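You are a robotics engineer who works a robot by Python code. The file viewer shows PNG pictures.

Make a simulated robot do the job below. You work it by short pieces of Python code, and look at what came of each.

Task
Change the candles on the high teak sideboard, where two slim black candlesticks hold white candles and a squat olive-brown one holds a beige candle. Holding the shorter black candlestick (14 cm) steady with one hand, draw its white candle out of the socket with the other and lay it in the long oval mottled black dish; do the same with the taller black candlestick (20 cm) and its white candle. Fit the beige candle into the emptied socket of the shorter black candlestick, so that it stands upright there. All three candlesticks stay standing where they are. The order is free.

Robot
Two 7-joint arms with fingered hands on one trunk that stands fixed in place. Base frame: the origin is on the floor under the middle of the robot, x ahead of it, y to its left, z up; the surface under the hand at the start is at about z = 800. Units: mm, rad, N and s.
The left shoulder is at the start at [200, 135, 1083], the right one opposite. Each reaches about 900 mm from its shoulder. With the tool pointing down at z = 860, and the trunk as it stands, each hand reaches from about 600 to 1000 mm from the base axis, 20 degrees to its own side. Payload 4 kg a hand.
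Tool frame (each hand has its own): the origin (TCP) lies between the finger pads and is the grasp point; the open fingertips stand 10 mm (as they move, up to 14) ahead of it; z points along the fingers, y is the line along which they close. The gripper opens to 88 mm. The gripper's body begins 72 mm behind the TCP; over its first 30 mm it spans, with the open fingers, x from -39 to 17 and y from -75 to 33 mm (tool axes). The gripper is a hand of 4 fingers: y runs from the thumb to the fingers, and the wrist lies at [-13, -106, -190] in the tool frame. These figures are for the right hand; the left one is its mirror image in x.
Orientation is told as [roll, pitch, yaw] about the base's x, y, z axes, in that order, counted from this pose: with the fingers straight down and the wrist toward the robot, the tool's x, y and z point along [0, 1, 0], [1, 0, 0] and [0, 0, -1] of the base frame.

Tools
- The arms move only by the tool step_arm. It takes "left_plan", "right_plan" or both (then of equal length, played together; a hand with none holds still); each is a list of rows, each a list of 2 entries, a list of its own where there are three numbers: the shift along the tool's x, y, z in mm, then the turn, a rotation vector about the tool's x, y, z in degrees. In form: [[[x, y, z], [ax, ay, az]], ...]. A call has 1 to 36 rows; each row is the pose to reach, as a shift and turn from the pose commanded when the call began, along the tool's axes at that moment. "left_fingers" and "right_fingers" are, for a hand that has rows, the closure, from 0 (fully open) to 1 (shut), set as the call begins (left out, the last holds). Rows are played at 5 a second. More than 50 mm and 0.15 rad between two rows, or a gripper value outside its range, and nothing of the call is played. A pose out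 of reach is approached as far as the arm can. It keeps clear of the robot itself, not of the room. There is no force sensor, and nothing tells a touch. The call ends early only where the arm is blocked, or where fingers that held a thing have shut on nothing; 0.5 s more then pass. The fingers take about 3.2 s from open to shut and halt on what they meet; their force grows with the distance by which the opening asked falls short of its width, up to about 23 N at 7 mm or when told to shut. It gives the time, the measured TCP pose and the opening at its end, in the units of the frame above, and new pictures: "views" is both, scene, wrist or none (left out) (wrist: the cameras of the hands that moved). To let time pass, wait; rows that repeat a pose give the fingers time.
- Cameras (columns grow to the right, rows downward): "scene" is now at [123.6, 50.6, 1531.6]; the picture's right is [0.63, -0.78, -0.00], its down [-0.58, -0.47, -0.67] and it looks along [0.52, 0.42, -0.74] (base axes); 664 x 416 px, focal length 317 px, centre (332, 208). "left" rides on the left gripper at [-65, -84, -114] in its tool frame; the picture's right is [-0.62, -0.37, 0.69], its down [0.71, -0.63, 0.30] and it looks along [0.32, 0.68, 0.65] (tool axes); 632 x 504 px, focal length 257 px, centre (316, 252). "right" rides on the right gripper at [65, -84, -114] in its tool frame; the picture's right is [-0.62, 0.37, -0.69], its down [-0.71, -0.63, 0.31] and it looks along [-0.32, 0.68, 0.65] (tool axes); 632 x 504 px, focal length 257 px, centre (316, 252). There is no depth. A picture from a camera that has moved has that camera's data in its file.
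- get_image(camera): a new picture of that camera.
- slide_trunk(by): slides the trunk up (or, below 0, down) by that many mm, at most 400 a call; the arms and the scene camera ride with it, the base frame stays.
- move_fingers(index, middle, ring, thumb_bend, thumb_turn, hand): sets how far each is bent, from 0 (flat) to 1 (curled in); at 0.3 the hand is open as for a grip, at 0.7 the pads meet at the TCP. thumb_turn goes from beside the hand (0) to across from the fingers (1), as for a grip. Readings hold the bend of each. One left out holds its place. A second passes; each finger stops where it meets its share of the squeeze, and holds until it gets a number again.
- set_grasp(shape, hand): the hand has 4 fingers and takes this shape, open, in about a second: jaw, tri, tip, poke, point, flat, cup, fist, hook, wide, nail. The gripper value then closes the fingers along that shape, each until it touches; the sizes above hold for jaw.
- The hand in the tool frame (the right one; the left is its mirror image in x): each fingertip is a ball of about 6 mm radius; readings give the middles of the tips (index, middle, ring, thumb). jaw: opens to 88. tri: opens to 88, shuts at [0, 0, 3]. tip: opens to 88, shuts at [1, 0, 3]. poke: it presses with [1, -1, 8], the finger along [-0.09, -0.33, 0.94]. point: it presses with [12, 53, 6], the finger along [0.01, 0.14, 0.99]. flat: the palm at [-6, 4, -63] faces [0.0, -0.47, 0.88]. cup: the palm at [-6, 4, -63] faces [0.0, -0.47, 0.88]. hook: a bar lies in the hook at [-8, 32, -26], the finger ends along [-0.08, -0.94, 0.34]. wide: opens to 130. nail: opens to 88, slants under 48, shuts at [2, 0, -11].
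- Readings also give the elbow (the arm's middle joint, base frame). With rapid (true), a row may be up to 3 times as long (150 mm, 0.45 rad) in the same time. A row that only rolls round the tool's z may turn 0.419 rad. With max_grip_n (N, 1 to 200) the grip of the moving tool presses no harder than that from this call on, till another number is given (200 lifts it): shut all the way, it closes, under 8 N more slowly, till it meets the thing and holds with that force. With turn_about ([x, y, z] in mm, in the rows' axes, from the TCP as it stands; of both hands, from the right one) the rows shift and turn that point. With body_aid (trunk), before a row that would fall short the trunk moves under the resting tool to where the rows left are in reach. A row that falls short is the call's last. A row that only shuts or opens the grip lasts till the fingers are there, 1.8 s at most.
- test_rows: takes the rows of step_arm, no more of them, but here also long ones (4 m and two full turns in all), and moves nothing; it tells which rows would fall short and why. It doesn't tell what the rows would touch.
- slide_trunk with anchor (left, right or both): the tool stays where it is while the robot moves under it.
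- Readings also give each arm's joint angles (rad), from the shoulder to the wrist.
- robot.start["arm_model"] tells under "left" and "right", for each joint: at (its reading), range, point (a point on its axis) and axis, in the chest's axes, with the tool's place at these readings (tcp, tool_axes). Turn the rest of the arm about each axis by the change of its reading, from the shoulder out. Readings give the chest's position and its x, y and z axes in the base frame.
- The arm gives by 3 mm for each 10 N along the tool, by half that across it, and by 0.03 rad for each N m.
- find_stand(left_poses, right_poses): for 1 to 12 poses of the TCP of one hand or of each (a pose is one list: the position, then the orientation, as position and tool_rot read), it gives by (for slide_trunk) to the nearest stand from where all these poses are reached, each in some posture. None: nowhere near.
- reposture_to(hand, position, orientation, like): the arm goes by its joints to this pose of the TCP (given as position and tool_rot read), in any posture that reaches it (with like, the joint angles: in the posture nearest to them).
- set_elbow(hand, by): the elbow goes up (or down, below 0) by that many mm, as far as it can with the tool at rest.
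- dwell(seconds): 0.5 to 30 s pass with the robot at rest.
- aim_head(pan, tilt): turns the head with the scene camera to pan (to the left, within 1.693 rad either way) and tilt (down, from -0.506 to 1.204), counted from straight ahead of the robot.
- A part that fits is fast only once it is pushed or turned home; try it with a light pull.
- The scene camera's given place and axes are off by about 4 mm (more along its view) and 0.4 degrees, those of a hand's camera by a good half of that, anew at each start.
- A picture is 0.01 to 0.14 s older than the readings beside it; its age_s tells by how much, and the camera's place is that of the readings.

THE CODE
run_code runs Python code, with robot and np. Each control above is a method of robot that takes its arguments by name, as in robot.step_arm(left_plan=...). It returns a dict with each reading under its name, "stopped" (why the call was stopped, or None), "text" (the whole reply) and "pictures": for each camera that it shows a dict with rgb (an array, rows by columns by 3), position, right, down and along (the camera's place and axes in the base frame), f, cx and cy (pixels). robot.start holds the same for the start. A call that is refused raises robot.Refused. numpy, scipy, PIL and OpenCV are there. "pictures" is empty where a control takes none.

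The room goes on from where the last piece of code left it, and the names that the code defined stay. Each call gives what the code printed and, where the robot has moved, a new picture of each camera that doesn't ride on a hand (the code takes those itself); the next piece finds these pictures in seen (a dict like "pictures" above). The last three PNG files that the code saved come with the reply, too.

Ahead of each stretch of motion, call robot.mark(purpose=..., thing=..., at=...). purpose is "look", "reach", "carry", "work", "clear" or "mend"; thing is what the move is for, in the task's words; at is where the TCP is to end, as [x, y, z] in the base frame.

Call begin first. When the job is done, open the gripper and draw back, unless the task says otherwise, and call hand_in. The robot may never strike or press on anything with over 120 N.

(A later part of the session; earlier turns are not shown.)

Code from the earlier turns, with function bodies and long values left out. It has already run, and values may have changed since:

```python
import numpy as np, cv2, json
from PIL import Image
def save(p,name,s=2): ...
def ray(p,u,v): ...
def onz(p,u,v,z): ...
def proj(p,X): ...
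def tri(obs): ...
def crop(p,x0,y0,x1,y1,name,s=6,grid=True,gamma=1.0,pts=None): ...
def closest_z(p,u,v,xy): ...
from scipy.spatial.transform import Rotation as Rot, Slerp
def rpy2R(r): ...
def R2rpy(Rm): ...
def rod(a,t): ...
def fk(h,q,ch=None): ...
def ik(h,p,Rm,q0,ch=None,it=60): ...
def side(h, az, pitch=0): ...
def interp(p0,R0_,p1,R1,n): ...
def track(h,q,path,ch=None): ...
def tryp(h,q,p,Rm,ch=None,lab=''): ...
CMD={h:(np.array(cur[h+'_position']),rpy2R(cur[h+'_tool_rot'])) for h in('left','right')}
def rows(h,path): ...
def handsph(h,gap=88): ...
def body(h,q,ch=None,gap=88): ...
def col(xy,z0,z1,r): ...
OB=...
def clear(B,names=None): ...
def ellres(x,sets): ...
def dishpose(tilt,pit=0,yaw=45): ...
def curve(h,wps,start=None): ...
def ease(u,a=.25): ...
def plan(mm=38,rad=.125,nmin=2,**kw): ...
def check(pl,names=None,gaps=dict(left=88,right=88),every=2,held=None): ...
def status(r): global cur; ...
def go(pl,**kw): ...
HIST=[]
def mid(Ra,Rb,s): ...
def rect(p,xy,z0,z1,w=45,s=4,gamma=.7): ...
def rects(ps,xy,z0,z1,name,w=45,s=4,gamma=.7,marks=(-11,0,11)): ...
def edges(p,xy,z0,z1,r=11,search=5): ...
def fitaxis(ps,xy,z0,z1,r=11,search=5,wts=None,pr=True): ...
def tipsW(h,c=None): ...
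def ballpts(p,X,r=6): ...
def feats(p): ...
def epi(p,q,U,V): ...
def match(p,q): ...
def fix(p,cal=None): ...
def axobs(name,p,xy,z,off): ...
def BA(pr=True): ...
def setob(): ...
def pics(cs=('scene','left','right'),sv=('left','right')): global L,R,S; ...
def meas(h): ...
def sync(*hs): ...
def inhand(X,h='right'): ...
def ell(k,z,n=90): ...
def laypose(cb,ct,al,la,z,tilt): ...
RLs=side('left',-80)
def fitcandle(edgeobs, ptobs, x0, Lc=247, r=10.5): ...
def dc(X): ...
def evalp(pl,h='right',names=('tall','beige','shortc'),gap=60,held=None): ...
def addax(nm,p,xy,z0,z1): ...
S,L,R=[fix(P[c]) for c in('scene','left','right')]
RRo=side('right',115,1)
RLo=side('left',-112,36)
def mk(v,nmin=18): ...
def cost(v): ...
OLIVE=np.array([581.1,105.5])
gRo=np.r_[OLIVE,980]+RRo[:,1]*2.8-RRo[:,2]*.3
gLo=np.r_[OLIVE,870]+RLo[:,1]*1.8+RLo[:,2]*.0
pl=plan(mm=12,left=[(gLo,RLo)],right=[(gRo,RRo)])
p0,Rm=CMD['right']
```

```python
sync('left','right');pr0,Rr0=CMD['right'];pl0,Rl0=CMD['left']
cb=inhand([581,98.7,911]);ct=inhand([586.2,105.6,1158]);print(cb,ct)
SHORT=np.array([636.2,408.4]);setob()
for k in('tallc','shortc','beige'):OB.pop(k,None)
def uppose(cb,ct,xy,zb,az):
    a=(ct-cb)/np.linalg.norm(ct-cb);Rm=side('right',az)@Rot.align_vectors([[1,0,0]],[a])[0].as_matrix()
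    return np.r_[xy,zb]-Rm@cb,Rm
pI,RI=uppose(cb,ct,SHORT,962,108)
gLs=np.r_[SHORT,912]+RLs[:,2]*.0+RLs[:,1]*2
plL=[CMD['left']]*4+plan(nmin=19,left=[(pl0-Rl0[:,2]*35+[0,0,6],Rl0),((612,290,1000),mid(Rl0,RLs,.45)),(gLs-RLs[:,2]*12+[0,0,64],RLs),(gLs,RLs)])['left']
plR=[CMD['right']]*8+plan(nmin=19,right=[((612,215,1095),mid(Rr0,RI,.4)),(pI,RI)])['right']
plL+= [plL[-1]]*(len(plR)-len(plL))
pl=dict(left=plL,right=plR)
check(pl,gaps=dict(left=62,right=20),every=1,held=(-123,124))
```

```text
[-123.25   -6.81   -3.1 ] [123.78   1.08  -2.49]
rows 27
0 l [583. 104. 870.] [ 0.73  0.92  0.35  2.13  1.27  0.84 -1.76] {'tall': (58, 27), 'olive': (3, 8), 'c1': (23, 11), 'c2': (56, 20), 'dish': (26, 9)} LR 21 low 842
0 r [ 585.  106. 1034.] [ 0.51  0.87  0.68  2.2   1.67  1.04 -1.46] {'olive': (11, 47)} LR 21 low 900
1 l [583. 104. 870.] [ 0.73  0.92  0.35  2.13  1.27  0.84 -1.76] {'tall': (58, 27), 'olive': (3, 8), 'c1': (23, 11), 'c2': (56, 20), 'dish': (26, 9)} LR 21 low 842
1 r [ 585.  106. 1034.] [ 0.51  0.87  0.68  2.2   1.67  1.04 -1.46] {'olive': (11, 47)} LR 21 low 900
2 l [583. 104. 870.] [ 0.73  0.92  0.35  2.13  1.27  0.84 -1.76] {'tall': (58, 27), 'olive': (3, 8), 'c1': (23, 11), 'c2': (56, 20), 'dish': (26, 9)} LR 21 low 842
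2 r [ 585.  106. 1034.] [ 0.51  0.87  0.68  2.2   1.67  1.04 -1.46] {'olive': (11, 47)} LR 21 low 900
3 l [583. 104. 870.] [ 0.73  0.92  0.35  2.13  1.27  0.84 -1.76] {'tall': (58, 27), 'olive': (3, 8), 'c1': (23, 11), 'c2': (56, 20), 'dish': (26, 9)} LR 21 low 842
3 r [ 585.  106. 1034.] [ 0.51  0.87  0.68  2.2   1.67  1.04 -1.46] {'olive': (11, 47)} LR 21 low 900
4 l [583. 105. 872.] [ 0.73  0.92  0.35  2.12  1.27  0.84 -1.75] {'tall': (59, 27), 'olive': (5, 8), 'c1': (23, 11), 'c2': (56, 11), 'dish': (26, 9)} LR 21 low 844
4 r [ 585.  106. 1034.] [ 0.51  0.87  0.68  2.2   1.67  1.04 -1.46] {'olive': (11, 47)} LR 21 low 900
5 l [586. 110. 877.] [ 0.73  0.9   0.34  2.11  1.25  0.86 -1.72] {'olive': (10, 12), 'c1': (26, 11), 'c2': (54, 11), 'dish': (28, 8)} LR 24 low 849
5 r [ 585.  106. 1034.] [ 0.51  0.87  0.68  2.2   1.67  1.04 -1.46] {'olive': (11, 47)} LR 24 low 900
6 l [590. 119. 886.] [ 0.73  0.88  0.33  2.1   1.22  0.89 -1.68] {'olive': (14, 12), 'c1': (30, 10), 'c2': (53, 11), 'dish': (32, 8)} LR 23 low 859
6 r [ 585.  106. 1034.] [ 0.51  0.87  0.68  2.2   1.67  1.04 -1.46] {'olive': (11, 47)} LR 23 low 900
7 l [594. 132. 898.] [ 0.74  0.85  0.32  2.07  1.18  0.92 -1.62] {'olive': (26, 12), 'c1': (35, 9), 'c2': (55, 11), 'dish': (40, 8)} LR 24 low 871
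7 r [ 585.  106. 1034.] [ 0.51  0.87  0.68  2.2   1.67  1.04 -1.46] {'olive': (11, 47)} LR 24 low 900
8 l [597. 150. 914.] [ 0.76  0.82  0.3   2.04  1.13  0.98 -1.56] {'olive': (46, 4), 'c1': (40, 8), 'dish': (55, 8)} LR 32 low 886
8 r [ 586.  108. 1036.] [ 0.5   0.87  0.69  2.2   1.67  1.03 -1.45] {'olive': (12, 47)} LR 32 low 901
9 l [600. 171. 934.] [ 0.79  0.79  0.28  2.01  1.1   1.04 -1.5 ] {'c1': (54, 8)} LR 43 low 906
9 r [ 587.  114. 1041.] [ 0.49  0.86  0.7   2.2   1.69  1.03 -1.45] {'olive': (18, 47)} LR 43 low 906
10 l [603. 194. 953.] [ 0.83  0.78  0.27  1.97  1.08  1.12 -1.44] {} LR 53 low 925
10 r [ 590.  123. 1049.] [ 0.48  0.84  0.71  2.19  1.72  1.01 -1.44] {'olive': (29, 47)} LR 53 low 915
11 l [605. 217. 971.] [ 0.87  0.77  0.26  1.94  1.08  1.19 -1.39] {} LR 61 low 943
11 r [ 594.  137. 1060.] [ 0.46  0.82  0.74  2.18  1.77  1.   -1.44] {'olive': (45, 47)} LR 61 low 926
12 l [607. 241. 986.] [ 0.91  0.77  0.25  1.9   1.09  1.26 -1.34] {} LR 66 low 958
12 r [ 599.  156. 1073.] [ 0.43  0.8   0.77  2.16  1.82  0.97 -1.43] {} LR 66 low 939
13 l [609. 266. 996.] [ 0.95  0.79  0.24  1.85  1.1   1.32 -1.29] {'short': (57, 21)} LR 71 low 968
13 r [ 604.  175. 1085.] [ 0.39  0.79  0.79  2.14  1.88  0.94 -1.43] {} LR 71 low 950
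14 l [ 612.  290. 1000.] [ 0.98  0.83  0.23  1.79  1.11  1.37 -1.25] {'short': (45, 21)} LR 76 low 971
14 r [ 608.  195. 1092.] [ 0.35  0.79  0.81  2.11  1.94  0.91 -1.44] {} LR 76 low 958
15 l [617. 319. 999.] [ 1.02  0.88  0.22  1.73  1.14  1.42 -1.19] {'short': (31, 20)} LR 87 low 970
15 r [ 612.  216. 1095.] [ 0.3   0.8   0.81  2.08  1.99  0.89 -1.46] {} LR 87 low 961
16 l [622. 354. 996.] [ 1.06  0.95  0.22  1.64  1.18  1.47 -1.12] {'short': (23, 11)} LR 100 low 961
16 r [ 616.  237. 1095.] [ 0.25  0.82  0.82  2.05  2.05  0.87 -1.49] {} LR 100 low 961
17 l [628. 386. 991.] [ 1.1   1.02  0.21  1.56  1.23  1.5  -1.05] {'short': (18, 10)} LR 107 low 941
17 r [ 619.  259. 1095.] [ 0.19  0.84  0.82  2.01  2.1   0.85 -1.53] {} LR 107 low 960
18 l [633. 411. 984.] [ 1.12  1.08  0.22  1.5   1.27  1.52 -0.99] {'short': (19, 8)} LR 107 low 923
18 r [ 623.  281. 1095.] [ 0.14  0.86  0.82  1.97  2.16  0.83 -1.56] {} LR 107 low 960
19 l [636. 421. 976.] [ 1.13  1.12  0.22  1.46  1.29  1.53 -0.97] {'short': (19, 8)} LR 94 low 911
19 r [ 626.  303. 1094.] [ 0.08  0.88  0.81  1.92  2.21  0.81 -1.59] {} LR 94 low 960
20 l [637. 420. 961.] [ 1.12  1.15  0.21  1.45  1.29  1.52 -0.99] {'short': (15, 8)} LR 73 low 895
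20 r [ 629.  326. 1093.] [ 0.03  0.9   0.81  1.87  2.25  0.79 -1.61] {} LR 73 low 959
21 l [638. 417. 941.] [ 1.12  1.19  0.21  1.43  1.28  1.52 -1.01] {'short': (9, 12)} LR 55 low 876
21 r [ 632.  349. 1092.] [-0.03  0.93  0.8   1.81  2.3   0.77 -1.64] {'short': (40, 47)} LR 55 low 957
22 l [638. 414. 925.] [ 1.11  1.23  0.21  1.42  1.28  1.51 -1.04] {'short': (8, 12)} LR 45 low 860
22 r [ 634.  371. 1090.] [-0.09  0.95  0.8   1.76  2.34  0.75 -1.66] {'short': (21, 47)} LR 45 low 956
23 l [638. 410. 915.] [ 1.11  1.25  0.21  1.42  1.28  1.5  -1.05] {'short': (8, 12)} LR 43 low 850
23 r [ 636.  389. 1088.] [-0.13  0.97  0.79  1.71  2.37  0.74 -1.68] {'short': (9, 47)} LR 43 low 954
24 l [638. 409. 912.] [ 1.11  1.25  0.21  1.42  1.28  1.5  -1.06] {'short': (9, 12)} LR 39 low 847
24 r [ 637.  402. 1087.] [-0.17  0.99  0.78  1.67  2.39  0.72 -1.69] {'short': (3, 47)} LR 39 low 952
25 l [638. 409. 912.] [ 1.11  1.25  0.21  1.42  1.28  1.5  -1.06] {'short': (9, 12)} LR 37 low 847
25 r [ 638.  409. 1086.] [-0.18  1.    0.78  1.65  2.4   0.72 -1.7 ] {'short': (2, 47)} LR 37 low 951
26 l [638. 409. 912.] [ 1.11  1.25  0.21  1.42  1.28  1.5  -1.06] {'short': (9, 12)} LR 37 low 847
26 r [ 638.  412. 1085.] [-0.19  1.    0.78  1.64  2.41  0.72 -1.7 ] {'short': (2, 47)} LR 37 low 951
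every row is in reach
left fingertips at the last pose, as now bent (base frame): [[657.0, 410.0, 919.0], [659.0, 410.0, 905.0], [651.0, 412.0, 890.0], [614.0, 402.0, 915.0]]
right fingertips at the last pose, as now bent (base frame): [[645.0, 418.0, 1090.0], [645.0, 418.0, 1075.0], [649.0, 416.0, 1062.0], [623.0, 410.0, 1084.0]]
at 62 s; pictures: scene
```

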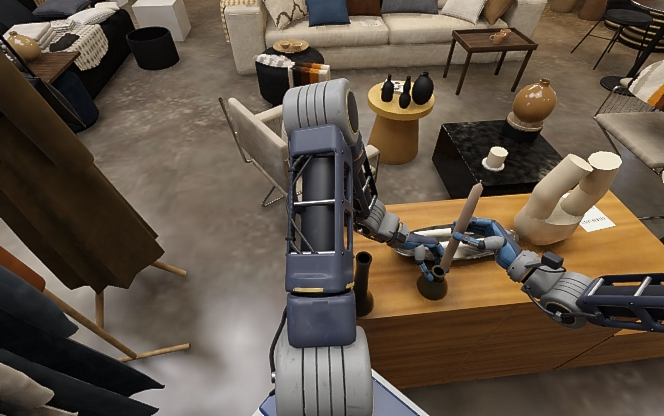

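```python
robot.mark(purpose='carry',thing='beige candle, to the socket of the shorter black candlestick',at=[float(a) for a in pI.round()])
r=go(pl,left_fingers=.3);pics(sv=('left','right'))
rects([S,L,R],SHORT,890,1220,'a.png',s=3.6)
```

```text
t 64.2 stopped stopped in row 7 (right hand): the held thing left the tool; the commanded pose is now the measured one chest [200.8, 0.7, 1081.2]
left [586.  113.1 880.8] err [ -52.2 -295.6  -31.2] [ 36.07  -3.73 -31.33] gap 62.4 q [ 0.73  0.89  0.34  2.12  1.24  0.86 -1.72] elb [431.7, 330.9, 1281.1]
right [ 584.8  106.2 1034.2] err [ -53.3 -305.7  -51.2] [-1.52  1.31  7.25] gap 0.2 q [ 0.51  0.87  0.68  2.21  1.67  1.04 -1.46] elb [467.2, -256.7, 1291.9]
    tips [[5.0, 2.7, 3.9], [-9.3, 1.4, 3.0], [-22.9, 3.1, 0.2], [-0.4, -6.7, 2.2]] [0.69, 0.71, 0.71, 0.7, 1.0]
time_s: 64.2
left_position: [586.0, 113.1, 880.8]
left_tool_rot: [-0.946, 0.003, -0.39]
left_finger_gap: 62.4
left_shape: jaw
left_bend: [0.42, 0.42, 0.42, 0.42, 0.99]
left_fingertips: [[-5.4, 36.1, 4.4], [8.7, 37.5, 4.2], [23.1, 37.3, 0.3], [0.0, -37.0, 3.0]]
left_joint angles: [0.735, 0.892, 0.34, 2.119, 1.243, 0.864, -1.719]
left_elbow: [431.7, 330.9, 1281.1]
right_position: [584.8, 106.2, 1034.2]
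right_tool_rot: [1.557, -0.001, 0.441]
right_finger_gap: 0.2
right_shape: jaw
right_bend: [0.69, 0.71, 0.71, 0.7, 1.0]
right_fingertips: [[5.0, 2.7, 3.9], [-9.3, 1.4, 3.0], [-22.9, 3.1, 0.2], [-0.4, -6.7, 2.2]]
right_joint angles: [0.506, 0.867, 0.684, 2.208, 1.672, 1.037, -1.463]
right_elbow: [467.2, -256.7, 1291.9]
left joints allow a turn about the tool's z of: [3.142, -4.189]
right joints allow a turn about the tool's z of: [3.84, -3.665]
trunk travel left (down, up): [-538.0, 232.0]
chest position: [200.8, 0.7, 1081.2]
chest axes: [[1.0, 0.0, -0.0016], [0.0, 1.0, -0.0002], [0.0016, 0.0002, 1.0]]
head pan, tilt: [0.681, 0.833]
stopped in row 7 (right hand): the held thing left the tool; the commanded pose is now the measured one
n [ 0.57 -0.82] dist 629.0
n [ 0.9  -0.44] dist 237.0
n [ 0.98 -0.18] dist 448.0
at 64 s; pictures: scene, left.png, right.png, a.png
```

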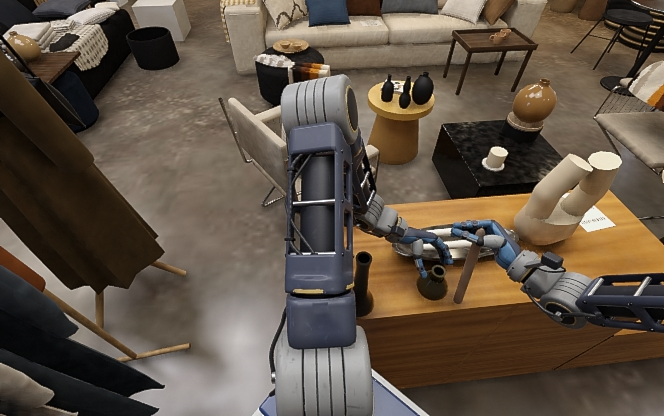

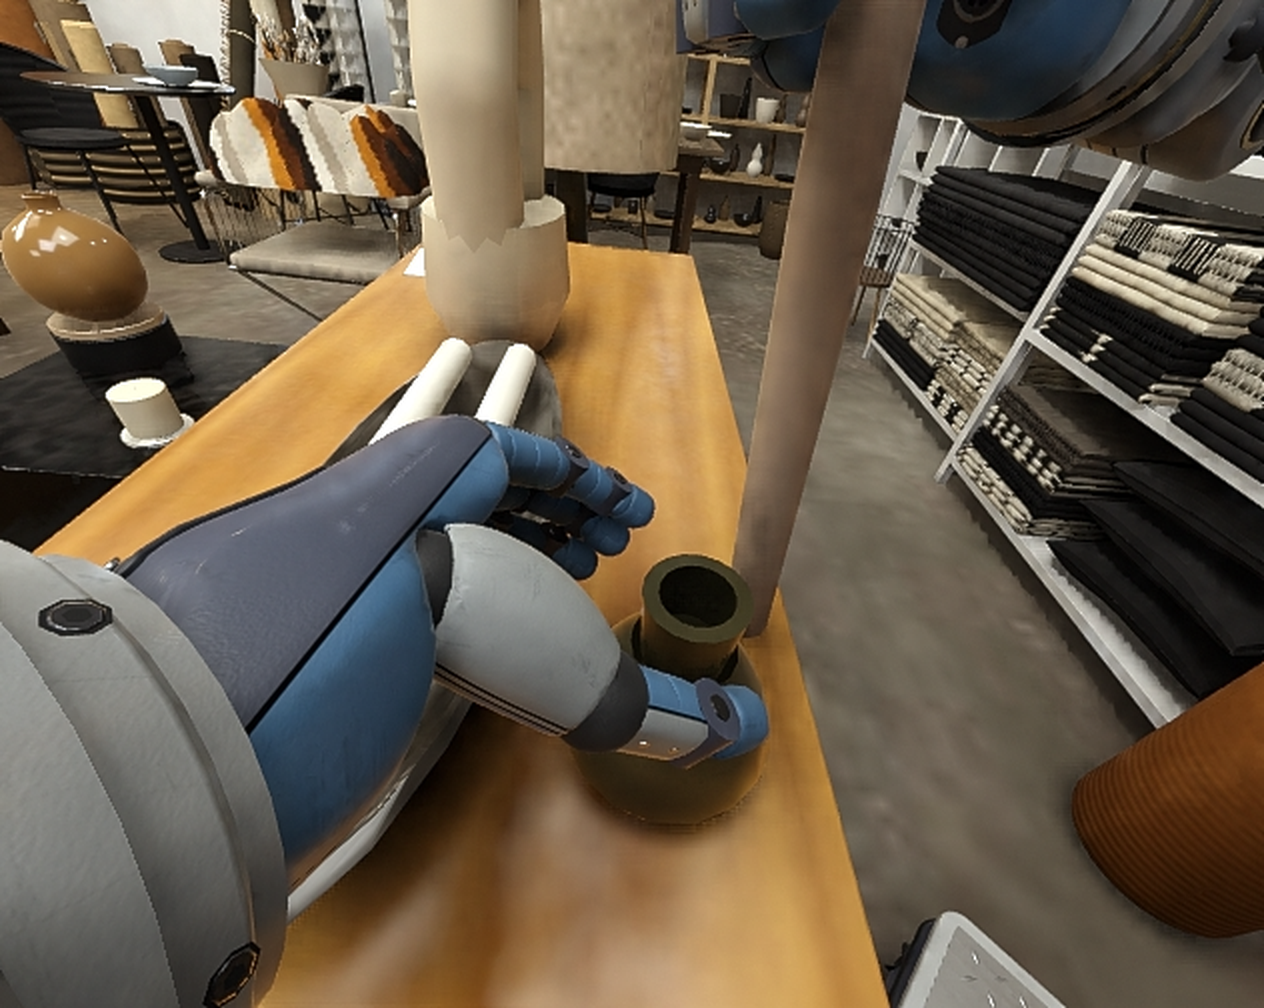

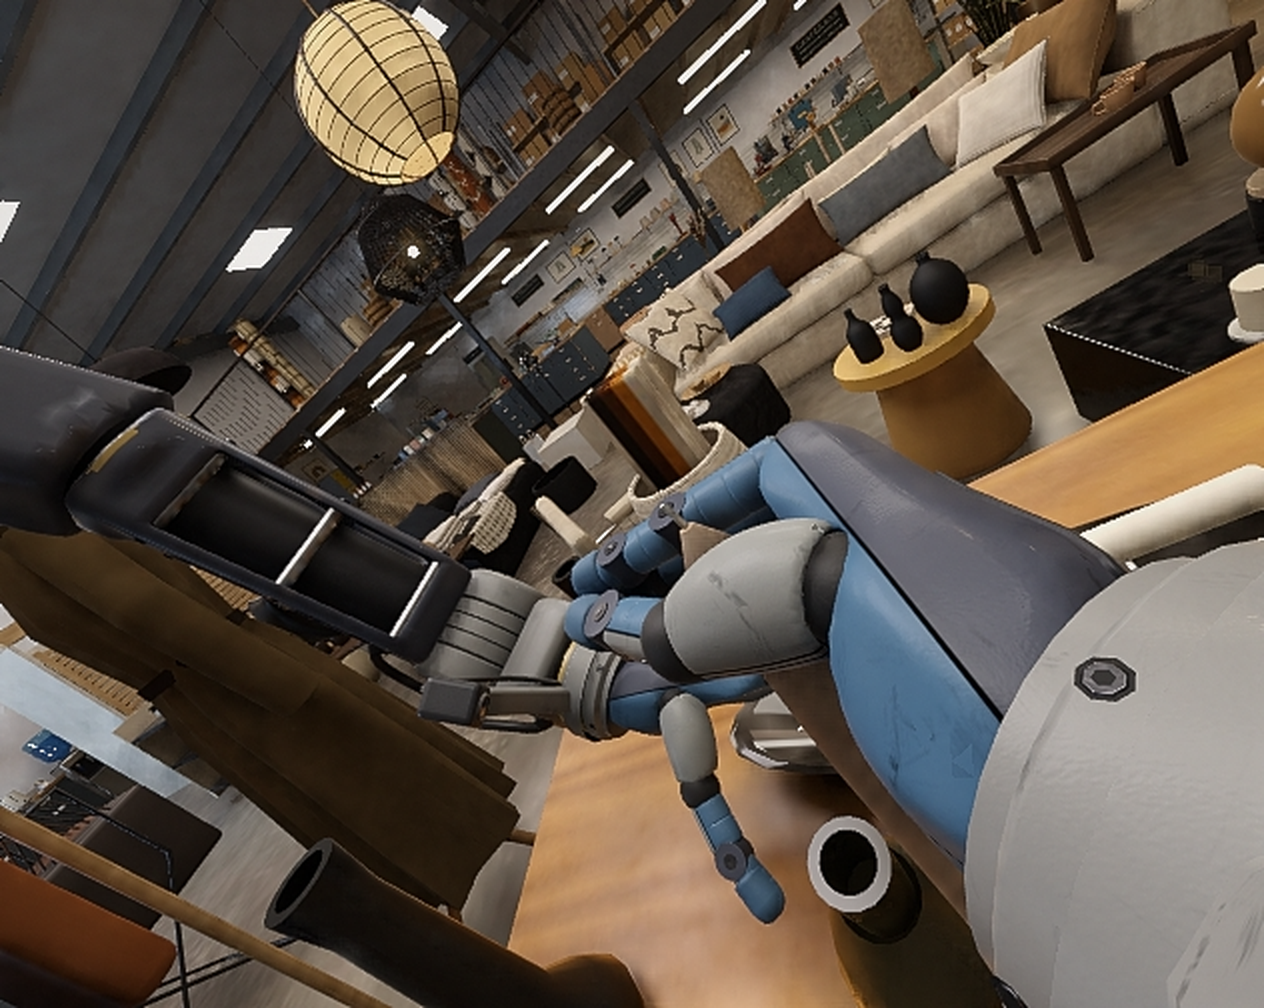

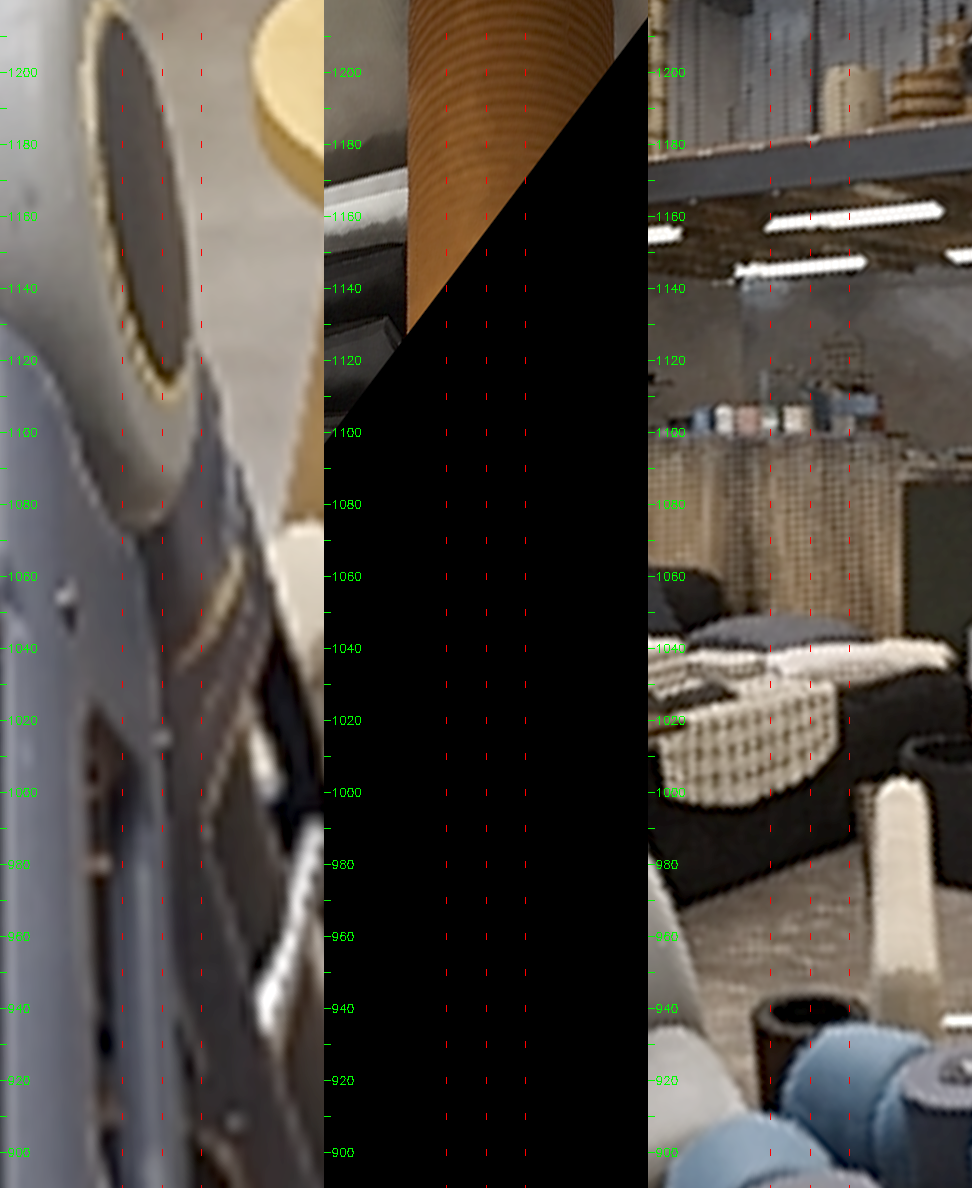

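```python
sync('left','right')
pics(sv=('left',))
crop(S,410,210,530,320,'a.png',9,gamma=.7)
crop(R,270,220,500,480,'b.png',4,gamma=.6)
```

```text
at 64 s; pictures: left.png, a.png, b.png
```

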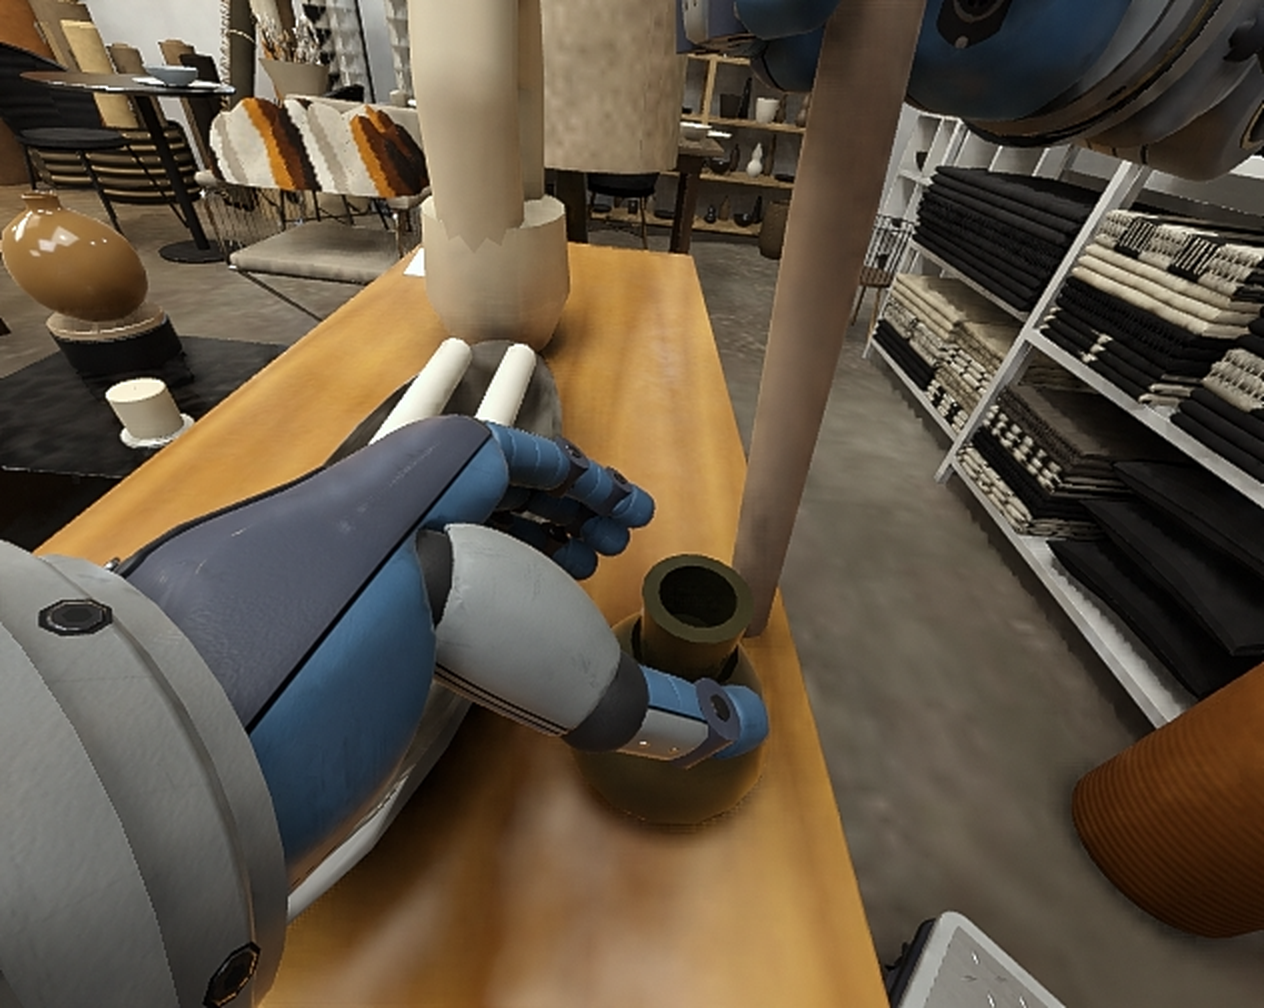

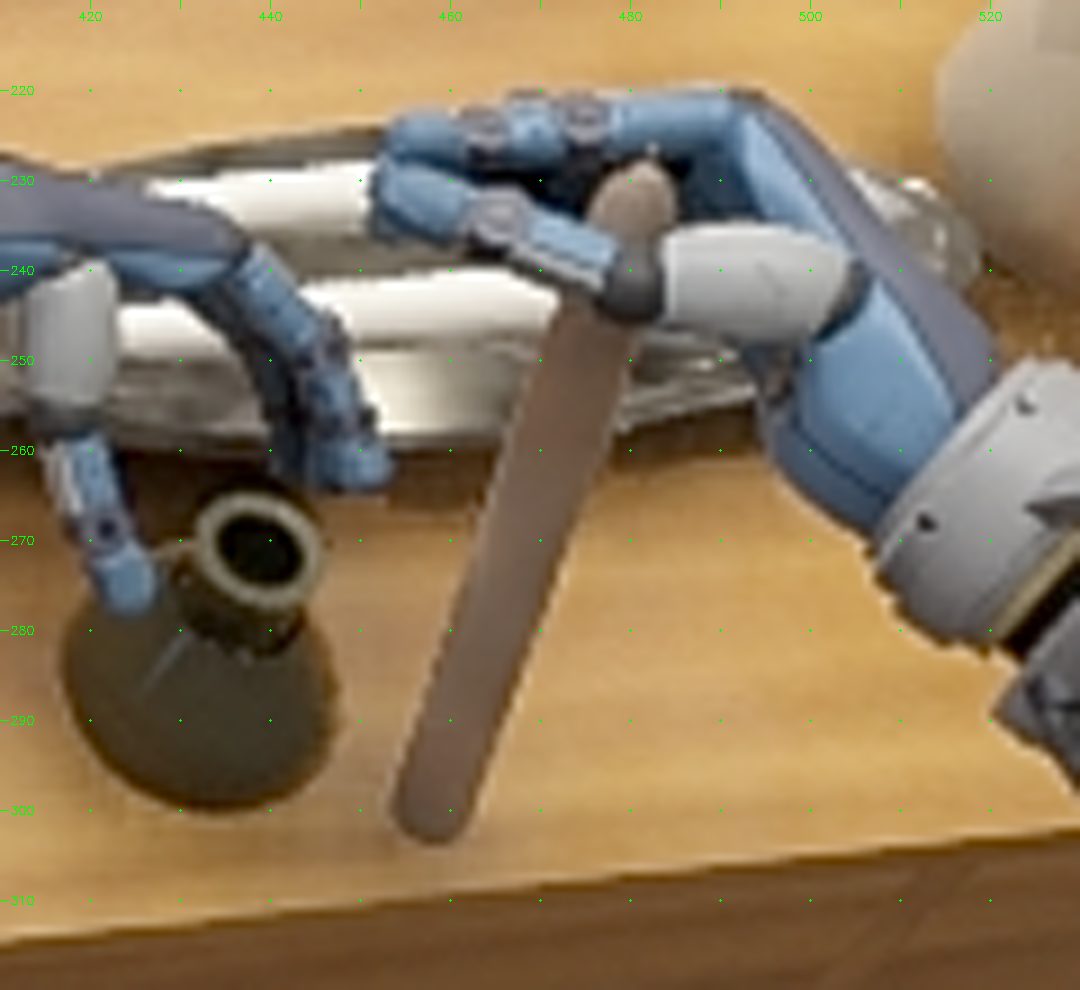

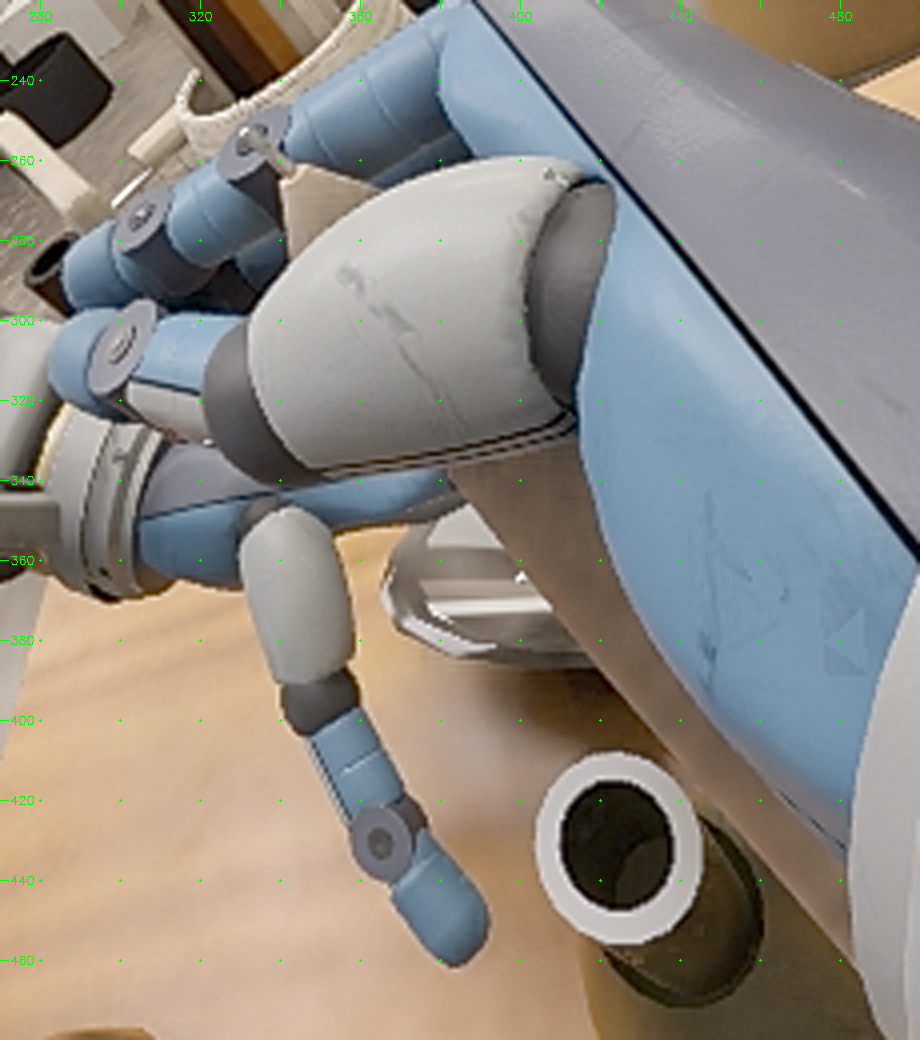

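```python
t0=tri([(R,343,263.5),(S,481.5,229.5)]);b0=onz(S,458,299.3,800.5);print(t0,b0)
b,t=fitcandle([(L,np.array([(812,90),(902,110),(772,330),(838,360),(737,540),(783,560)])/2,1),(R,np.array([(450,475),(600,672),(720,815)])/4+[270,220],1)],[(R,(343,263.5),'t',1),(S,(481.5,229.5),'t',.4),(S,(458,299.3),'b',.4)],np.r_[b0,t0[0]])
print(b,t,inhand(b),inhand(t),np.degrees(np.arccos((t-b)[2]/np.linalg.norm(t-b))))
print('edge',onz(S,410,314.7,800),onz(S,530,302,800))
rects([S,L,R],(b+t)[:2]/2,780,1070,'a.png',s=4)
```

```text
(array([ 602.5,   69.2, 1047.5]), [0.6, 0.6]) [594.42  38.71 800.5 ]
res [-0.1 -0.7 -0.9 -0.7 -0.2 -0.7 -0.6 -1.4  0.3  0.5  0.3 -0.1  0.   0.5 -0.8  0.4 -0.5 -0.5 -0.3]
[590.32  37.56 804.01] [ 602.42   67.23 1048.88] [-231.03  -24.53  -61.25] [ 14.09  -0.68 -42.96] 7.453957806505553
edge [484.99 111.42 800.  ] [ 699.49 -102.15  800.  ]
n [ 0. -1.] dist 478.0
n [-0.91 -0.41] dist 157.0
n [ 0.91 -0.42] dist 94.0
at 64 s; pictures: a.png
```

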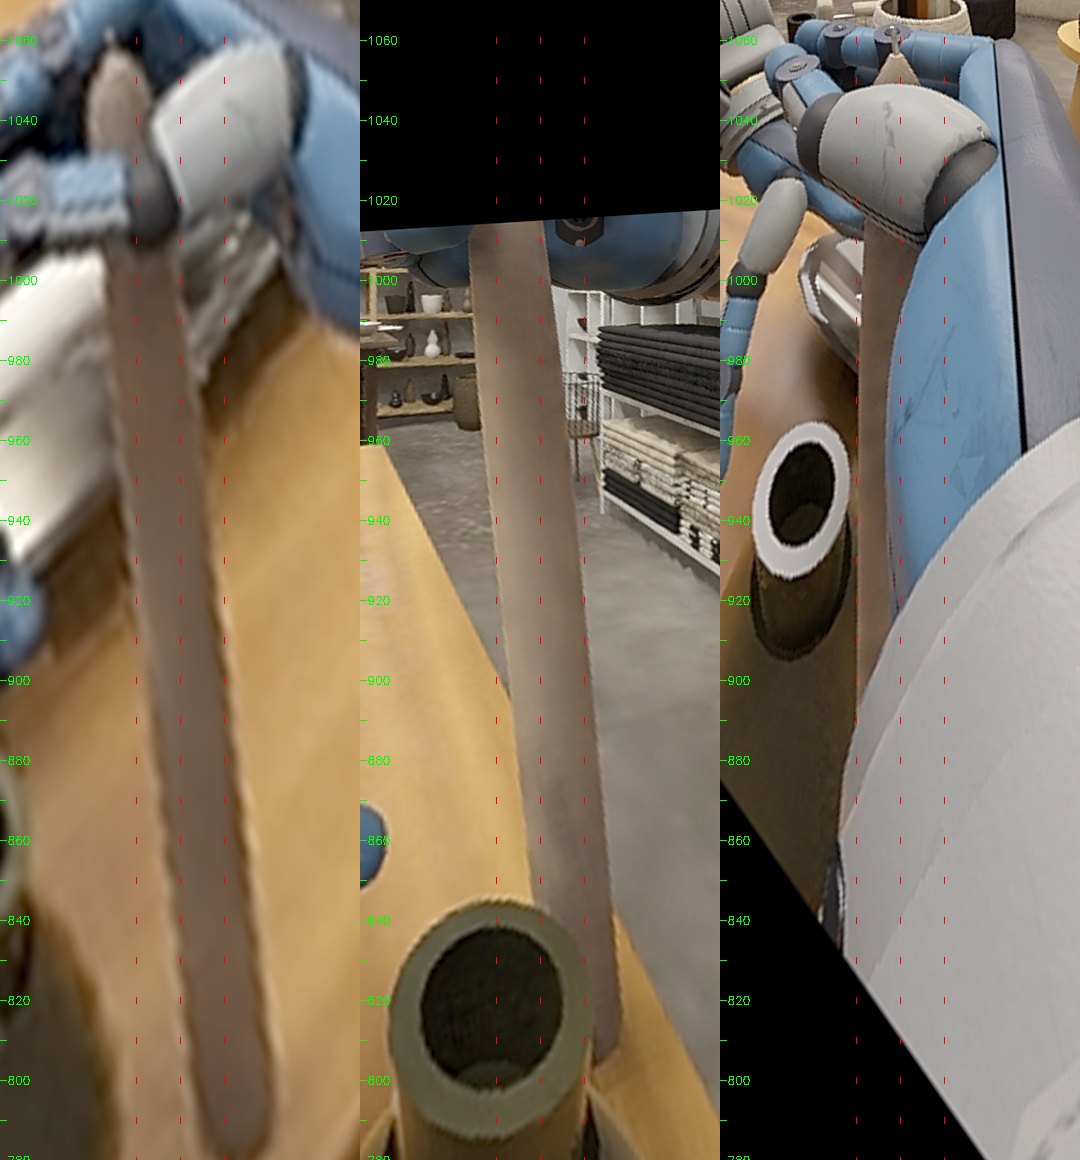

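```python
for nm,s_,r_ in [('PIP',(475,223),(332,255)),('DIP',(464,224.5),(305,273)),('MCP',(491.5,222.5),(381,235)),('thIP',(465.5,233.5),(300,306)),('thMCP',(480.5,241),(330,321))]:
    X,e=tri([(S,*s_),(R,*r_)]);print(nm,inhand(X),e)
p,Rm=meas('right')
def tl(pts): return [p+Rm@np.array(a,float) for a in pts]
# look at the hand from earlier left-camera pictures (seen along the candle axis)
H=[h for h in HIST if 'cur' in h['left'] and abs(h['left']['cur']['right_position'][2]-863.3)<.5][0]['left']
c_=H['cur'];p_=np.array(c_['right_position']);R_=rpy2R(c_['right_tool_rot'])
yy,zz=np.meshgrid(np.arange(-70,70,.125),np.arange(-110,20,.125))
def planeview(cam,p_,R_,x0):
    X=p_+np.stack([np.full_like(yy,x0),yy,zz],-1)@R_.T
    U=proj(cam,X).astype('float32')-.5
    im=cv2.remap(np.asarray(cam['rgb']).astype('uint8'),U[...,0],U[...,1],cv2.INTER_CUBIC);im=(255*(im/255.)**.6).astype('uint8')
    for y in range(-60,70,10):
        for z in range(-100,20,10): cv2.circle(im,((y+70)*8,(z+110)*8),2,(0,255,0),-1)
        cv2.putText(im,str(y),((y+70)*8-10,15),0,.5,(0,255,0),1)
    for z in range(-100,20,10): cv2.putText(im,str(z),(2,(z+110)*8+4),0,.5,(0,255,0),1)
    return im
Image.fromarray(planeview(fix(H),p_,R_,8)).save('a.png')
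Image.fromarray(planeview(S,p,Rm,8)).save('b.png')
```

```text
PIP [ 13.49  12.7  -29.07] [0.2, 0.2]
DIP [11.47  6.65 -8.82] [0.5, 0.5]
MCP [ 13.57  17.85 -58.93] [2.9, 2.9]
thIP [  6.45 -13.14 -12.02] [0.5, 0.5]
thMCP [  6.19 -26.04 -39.1 ] [1.1, 1.1]
at 64 s; pictures: a.png, b.png
```

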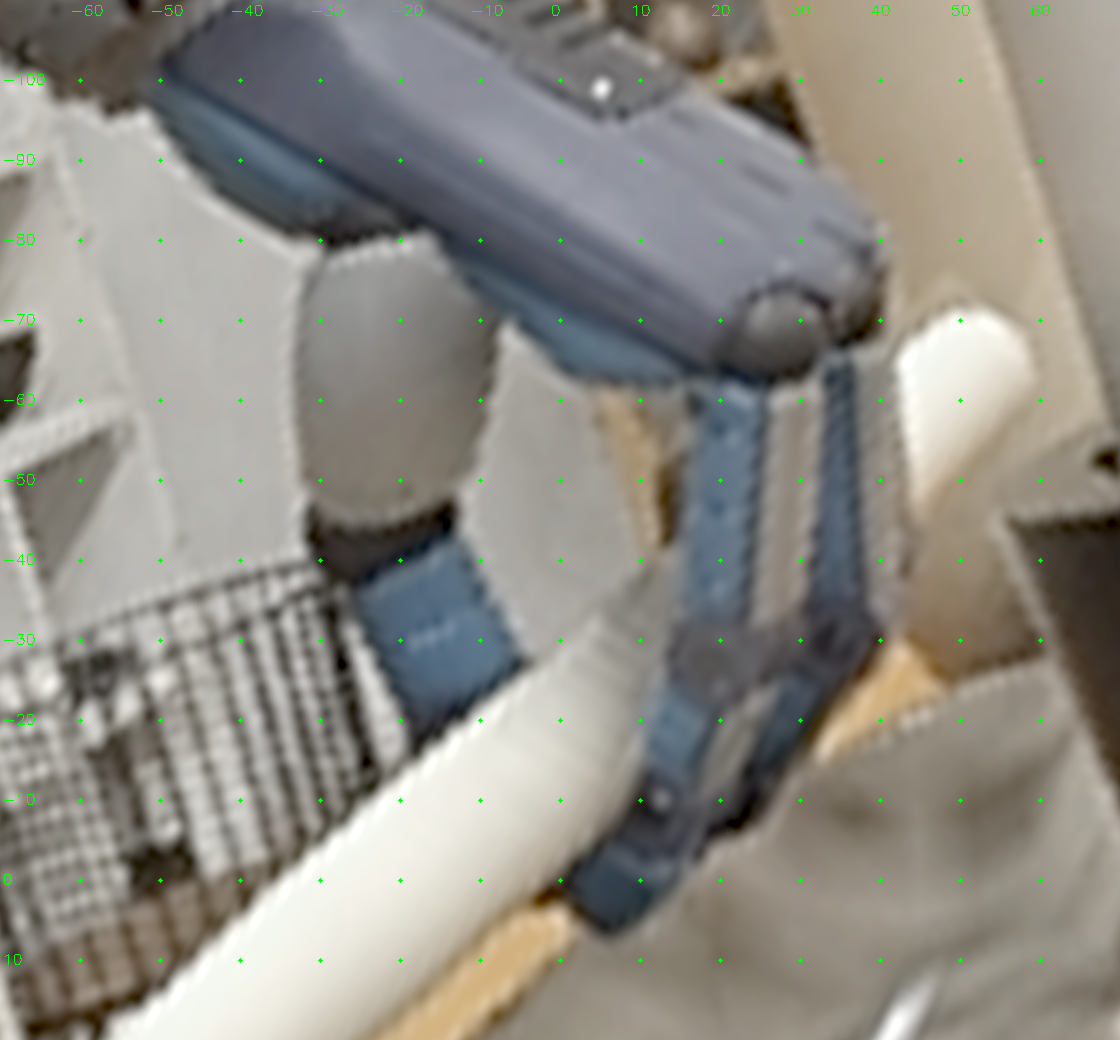

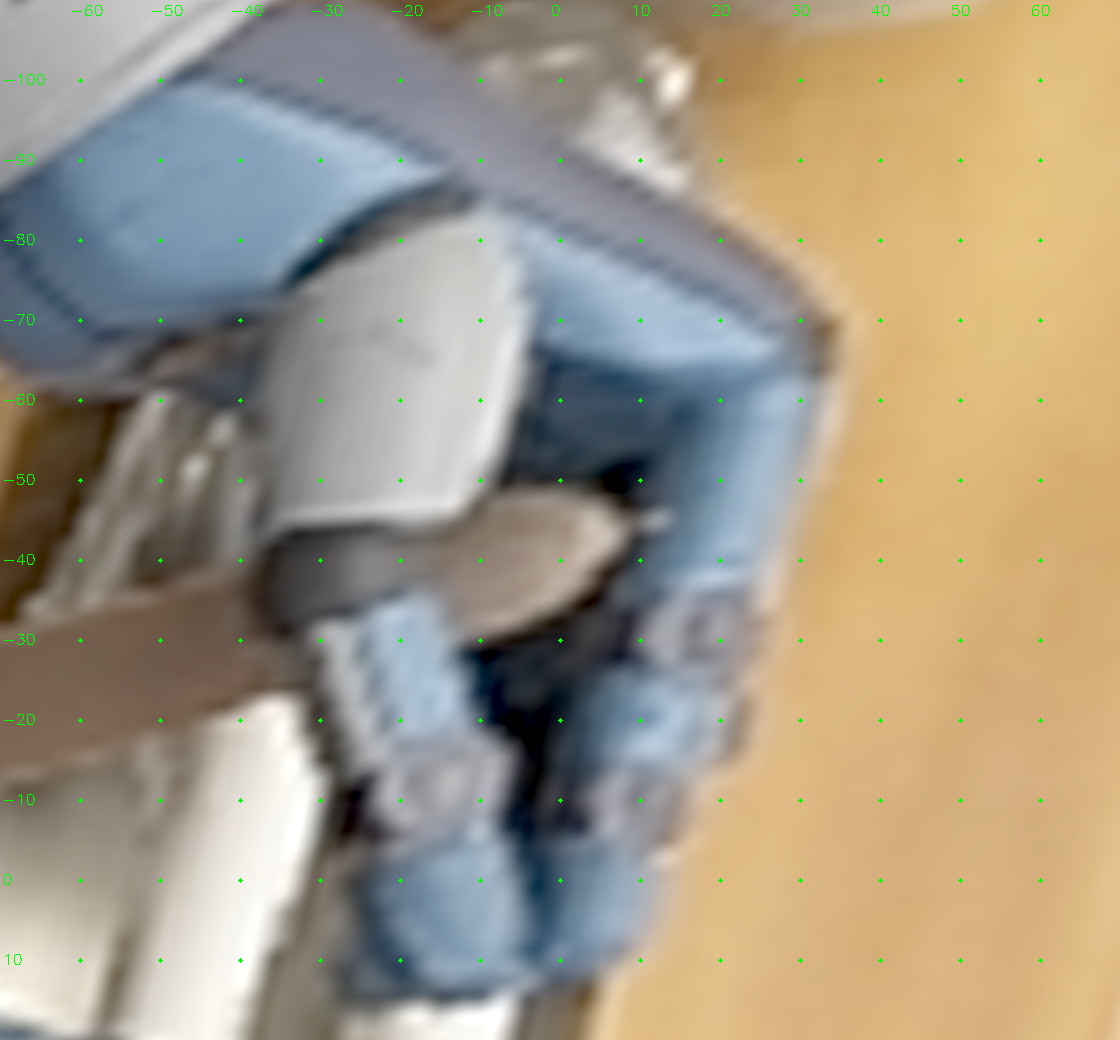

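```python
sync('left','right');pr0,Rr0=CMD['right'];pl0,Rl0=CMD['left']
FOOT=np.array([591.7,38.4])
pW=np.r_[FOOT,930]+Rr0[:,1]*1+Rr0[:,2]*46
robot.mark(purpose='mend',thing='beige candle',at=[float(a) for a in pW.round()])
plL=plan(mm=22,left=[((598,158,915),mid(Rl0,RLs,.1))])['left']
plR=[CMD['right']]*2+plan(mm=12,right=[(pW,Rr0)])['right']
plL+=[plL[-1]]*(len(plR)-len(plL))
pl=dict(left=plL,right=plR)
check(pl,gaps=dict(left=62,right=0),every=4)
r=go(pl);pics(sv=('left','right'))
rects([S,L,R],FOOT,780,1070,'a.png',s=4)
```

```text
rows 15
0 l [588. 121. 886.] [ 0.74  0.88  0.33  2.1   1.22  0.89 -1.69] {'olive': (16, 12), 'c1': (30, 10), 'c2': (53, 11), 'dish': (32, 8)} LR 81 low 859
0 r [ 585.  106. 1034.] [ 0.5   0.87  0.68  2.2   1.67  1.04 -1.46] {} LR 81 low 971
4 l [598. 158. 915.] [ 0.8   0.85  0.3   2.04  1.16  1.01 -1.57] {'short': (54, 26), 'olive': (52, 4), 'c1': (38, 8), 'c2': (58, 10), 'dish': (57, 8)} LR 77 low 887
4 r [ 583.  103. 1019.] [ 0.5   0.91  0.66  2.2   1.66  1.04 -1.49] {} LR 77 low 956
8 l [598. 158. 915.] [ 0.8   0.85  0.3   2.04  1.16  1.01 -1.57] {'short': (54, 26), 'olive': (52, 4), 'c1': (38, 8), 'c2': (58, 10), 'dish': (57, 8)} LR 59 low 887
8 r [578.  92. 976.] [ 0.5   1.02  0.6   2.18  1.61  1.05 -1.57] {'olive': (56, 8)} LR 59 low 913
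12 l [598. 158. 915.] [ 0.8   0.85  0.3   2.04  1.16  1.01 -1.57] {'short': (54, 26), 'olive': (52, 4), 'c1': (38, 8), 'c2': (58, 10), 'dish': (57, 8)} LR 62 low 887
12 r [574.  82. 936.] [ 0.49  1.12  0.55  2.15  1.57  1.07 -1.63] {'olive': (20, 8)} LR 62 low 873
14 l [598. 158. 915.] [ 0.8   0.85  0.3   2.04  1.16  1.01 -1.57] {'short': (54, 26), 'olive': (52, 4), 'c1': (38, 8), 'c2': (58, 10), 'dish': (57, 8)} LR 63 low 887
14 r [573.  80. 929.] [ 0.49  1.14  0.54  2.14  1.56  1.07 -1.64] {'olive': (15, 8)} LR 63 low 866
every row is in reach
left fingertips at the last pose, as now bent (base frame): [[630.0, 140.0, 917.0], [634.0, 147.0, 906.0], [638.0, 157.0, 896.0], [563.0, 168.0, 913.0]]
right fingertips at the last pose, as now bent (base frame): [[574.0, 86.0, 934.0], [574.0, 84.0, 920.0], [576.0, 82.0, 906.0], [565.0, 81.0, 928.0]]
t 67.7 stopped None chest [200.8, 0.7, 1081.2]
left [598.5 156.8 914.7] err [ 0.5 -1.2 -0.3] [0.2  0.01 0.12] gap 62.4 q [ 0.8   0.84  0.31  2.05  1.16  1.   -1.58] elb [409.7, 338.6, 1295.2]
right [572.6  79.8 930.3] err [-0.4 -0.6  0.9] [0. 0. 0.] gap 0.2 q [ 0.49  1.14  0.54  2.14  1.56  1.07 -1.65] elb [510.4, -277.7, 1205.4]
    tips [[5.9, 2.2, 3.9], [-8.6, 2.5, 3.7], [-23.1, 1.5, -0.4], [-2.0, -2.0, 1.7]] [0.7, 0.71, 0.71, 0.7, 1.0]
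n [-0.03 -1.  ] dist 474.0
n [-0.97 -0.24] dist 212.0
n [ 0.9  -0.44] dist 108.0
at 68 s; pictures: scene, left.png, right.png, a.png
```

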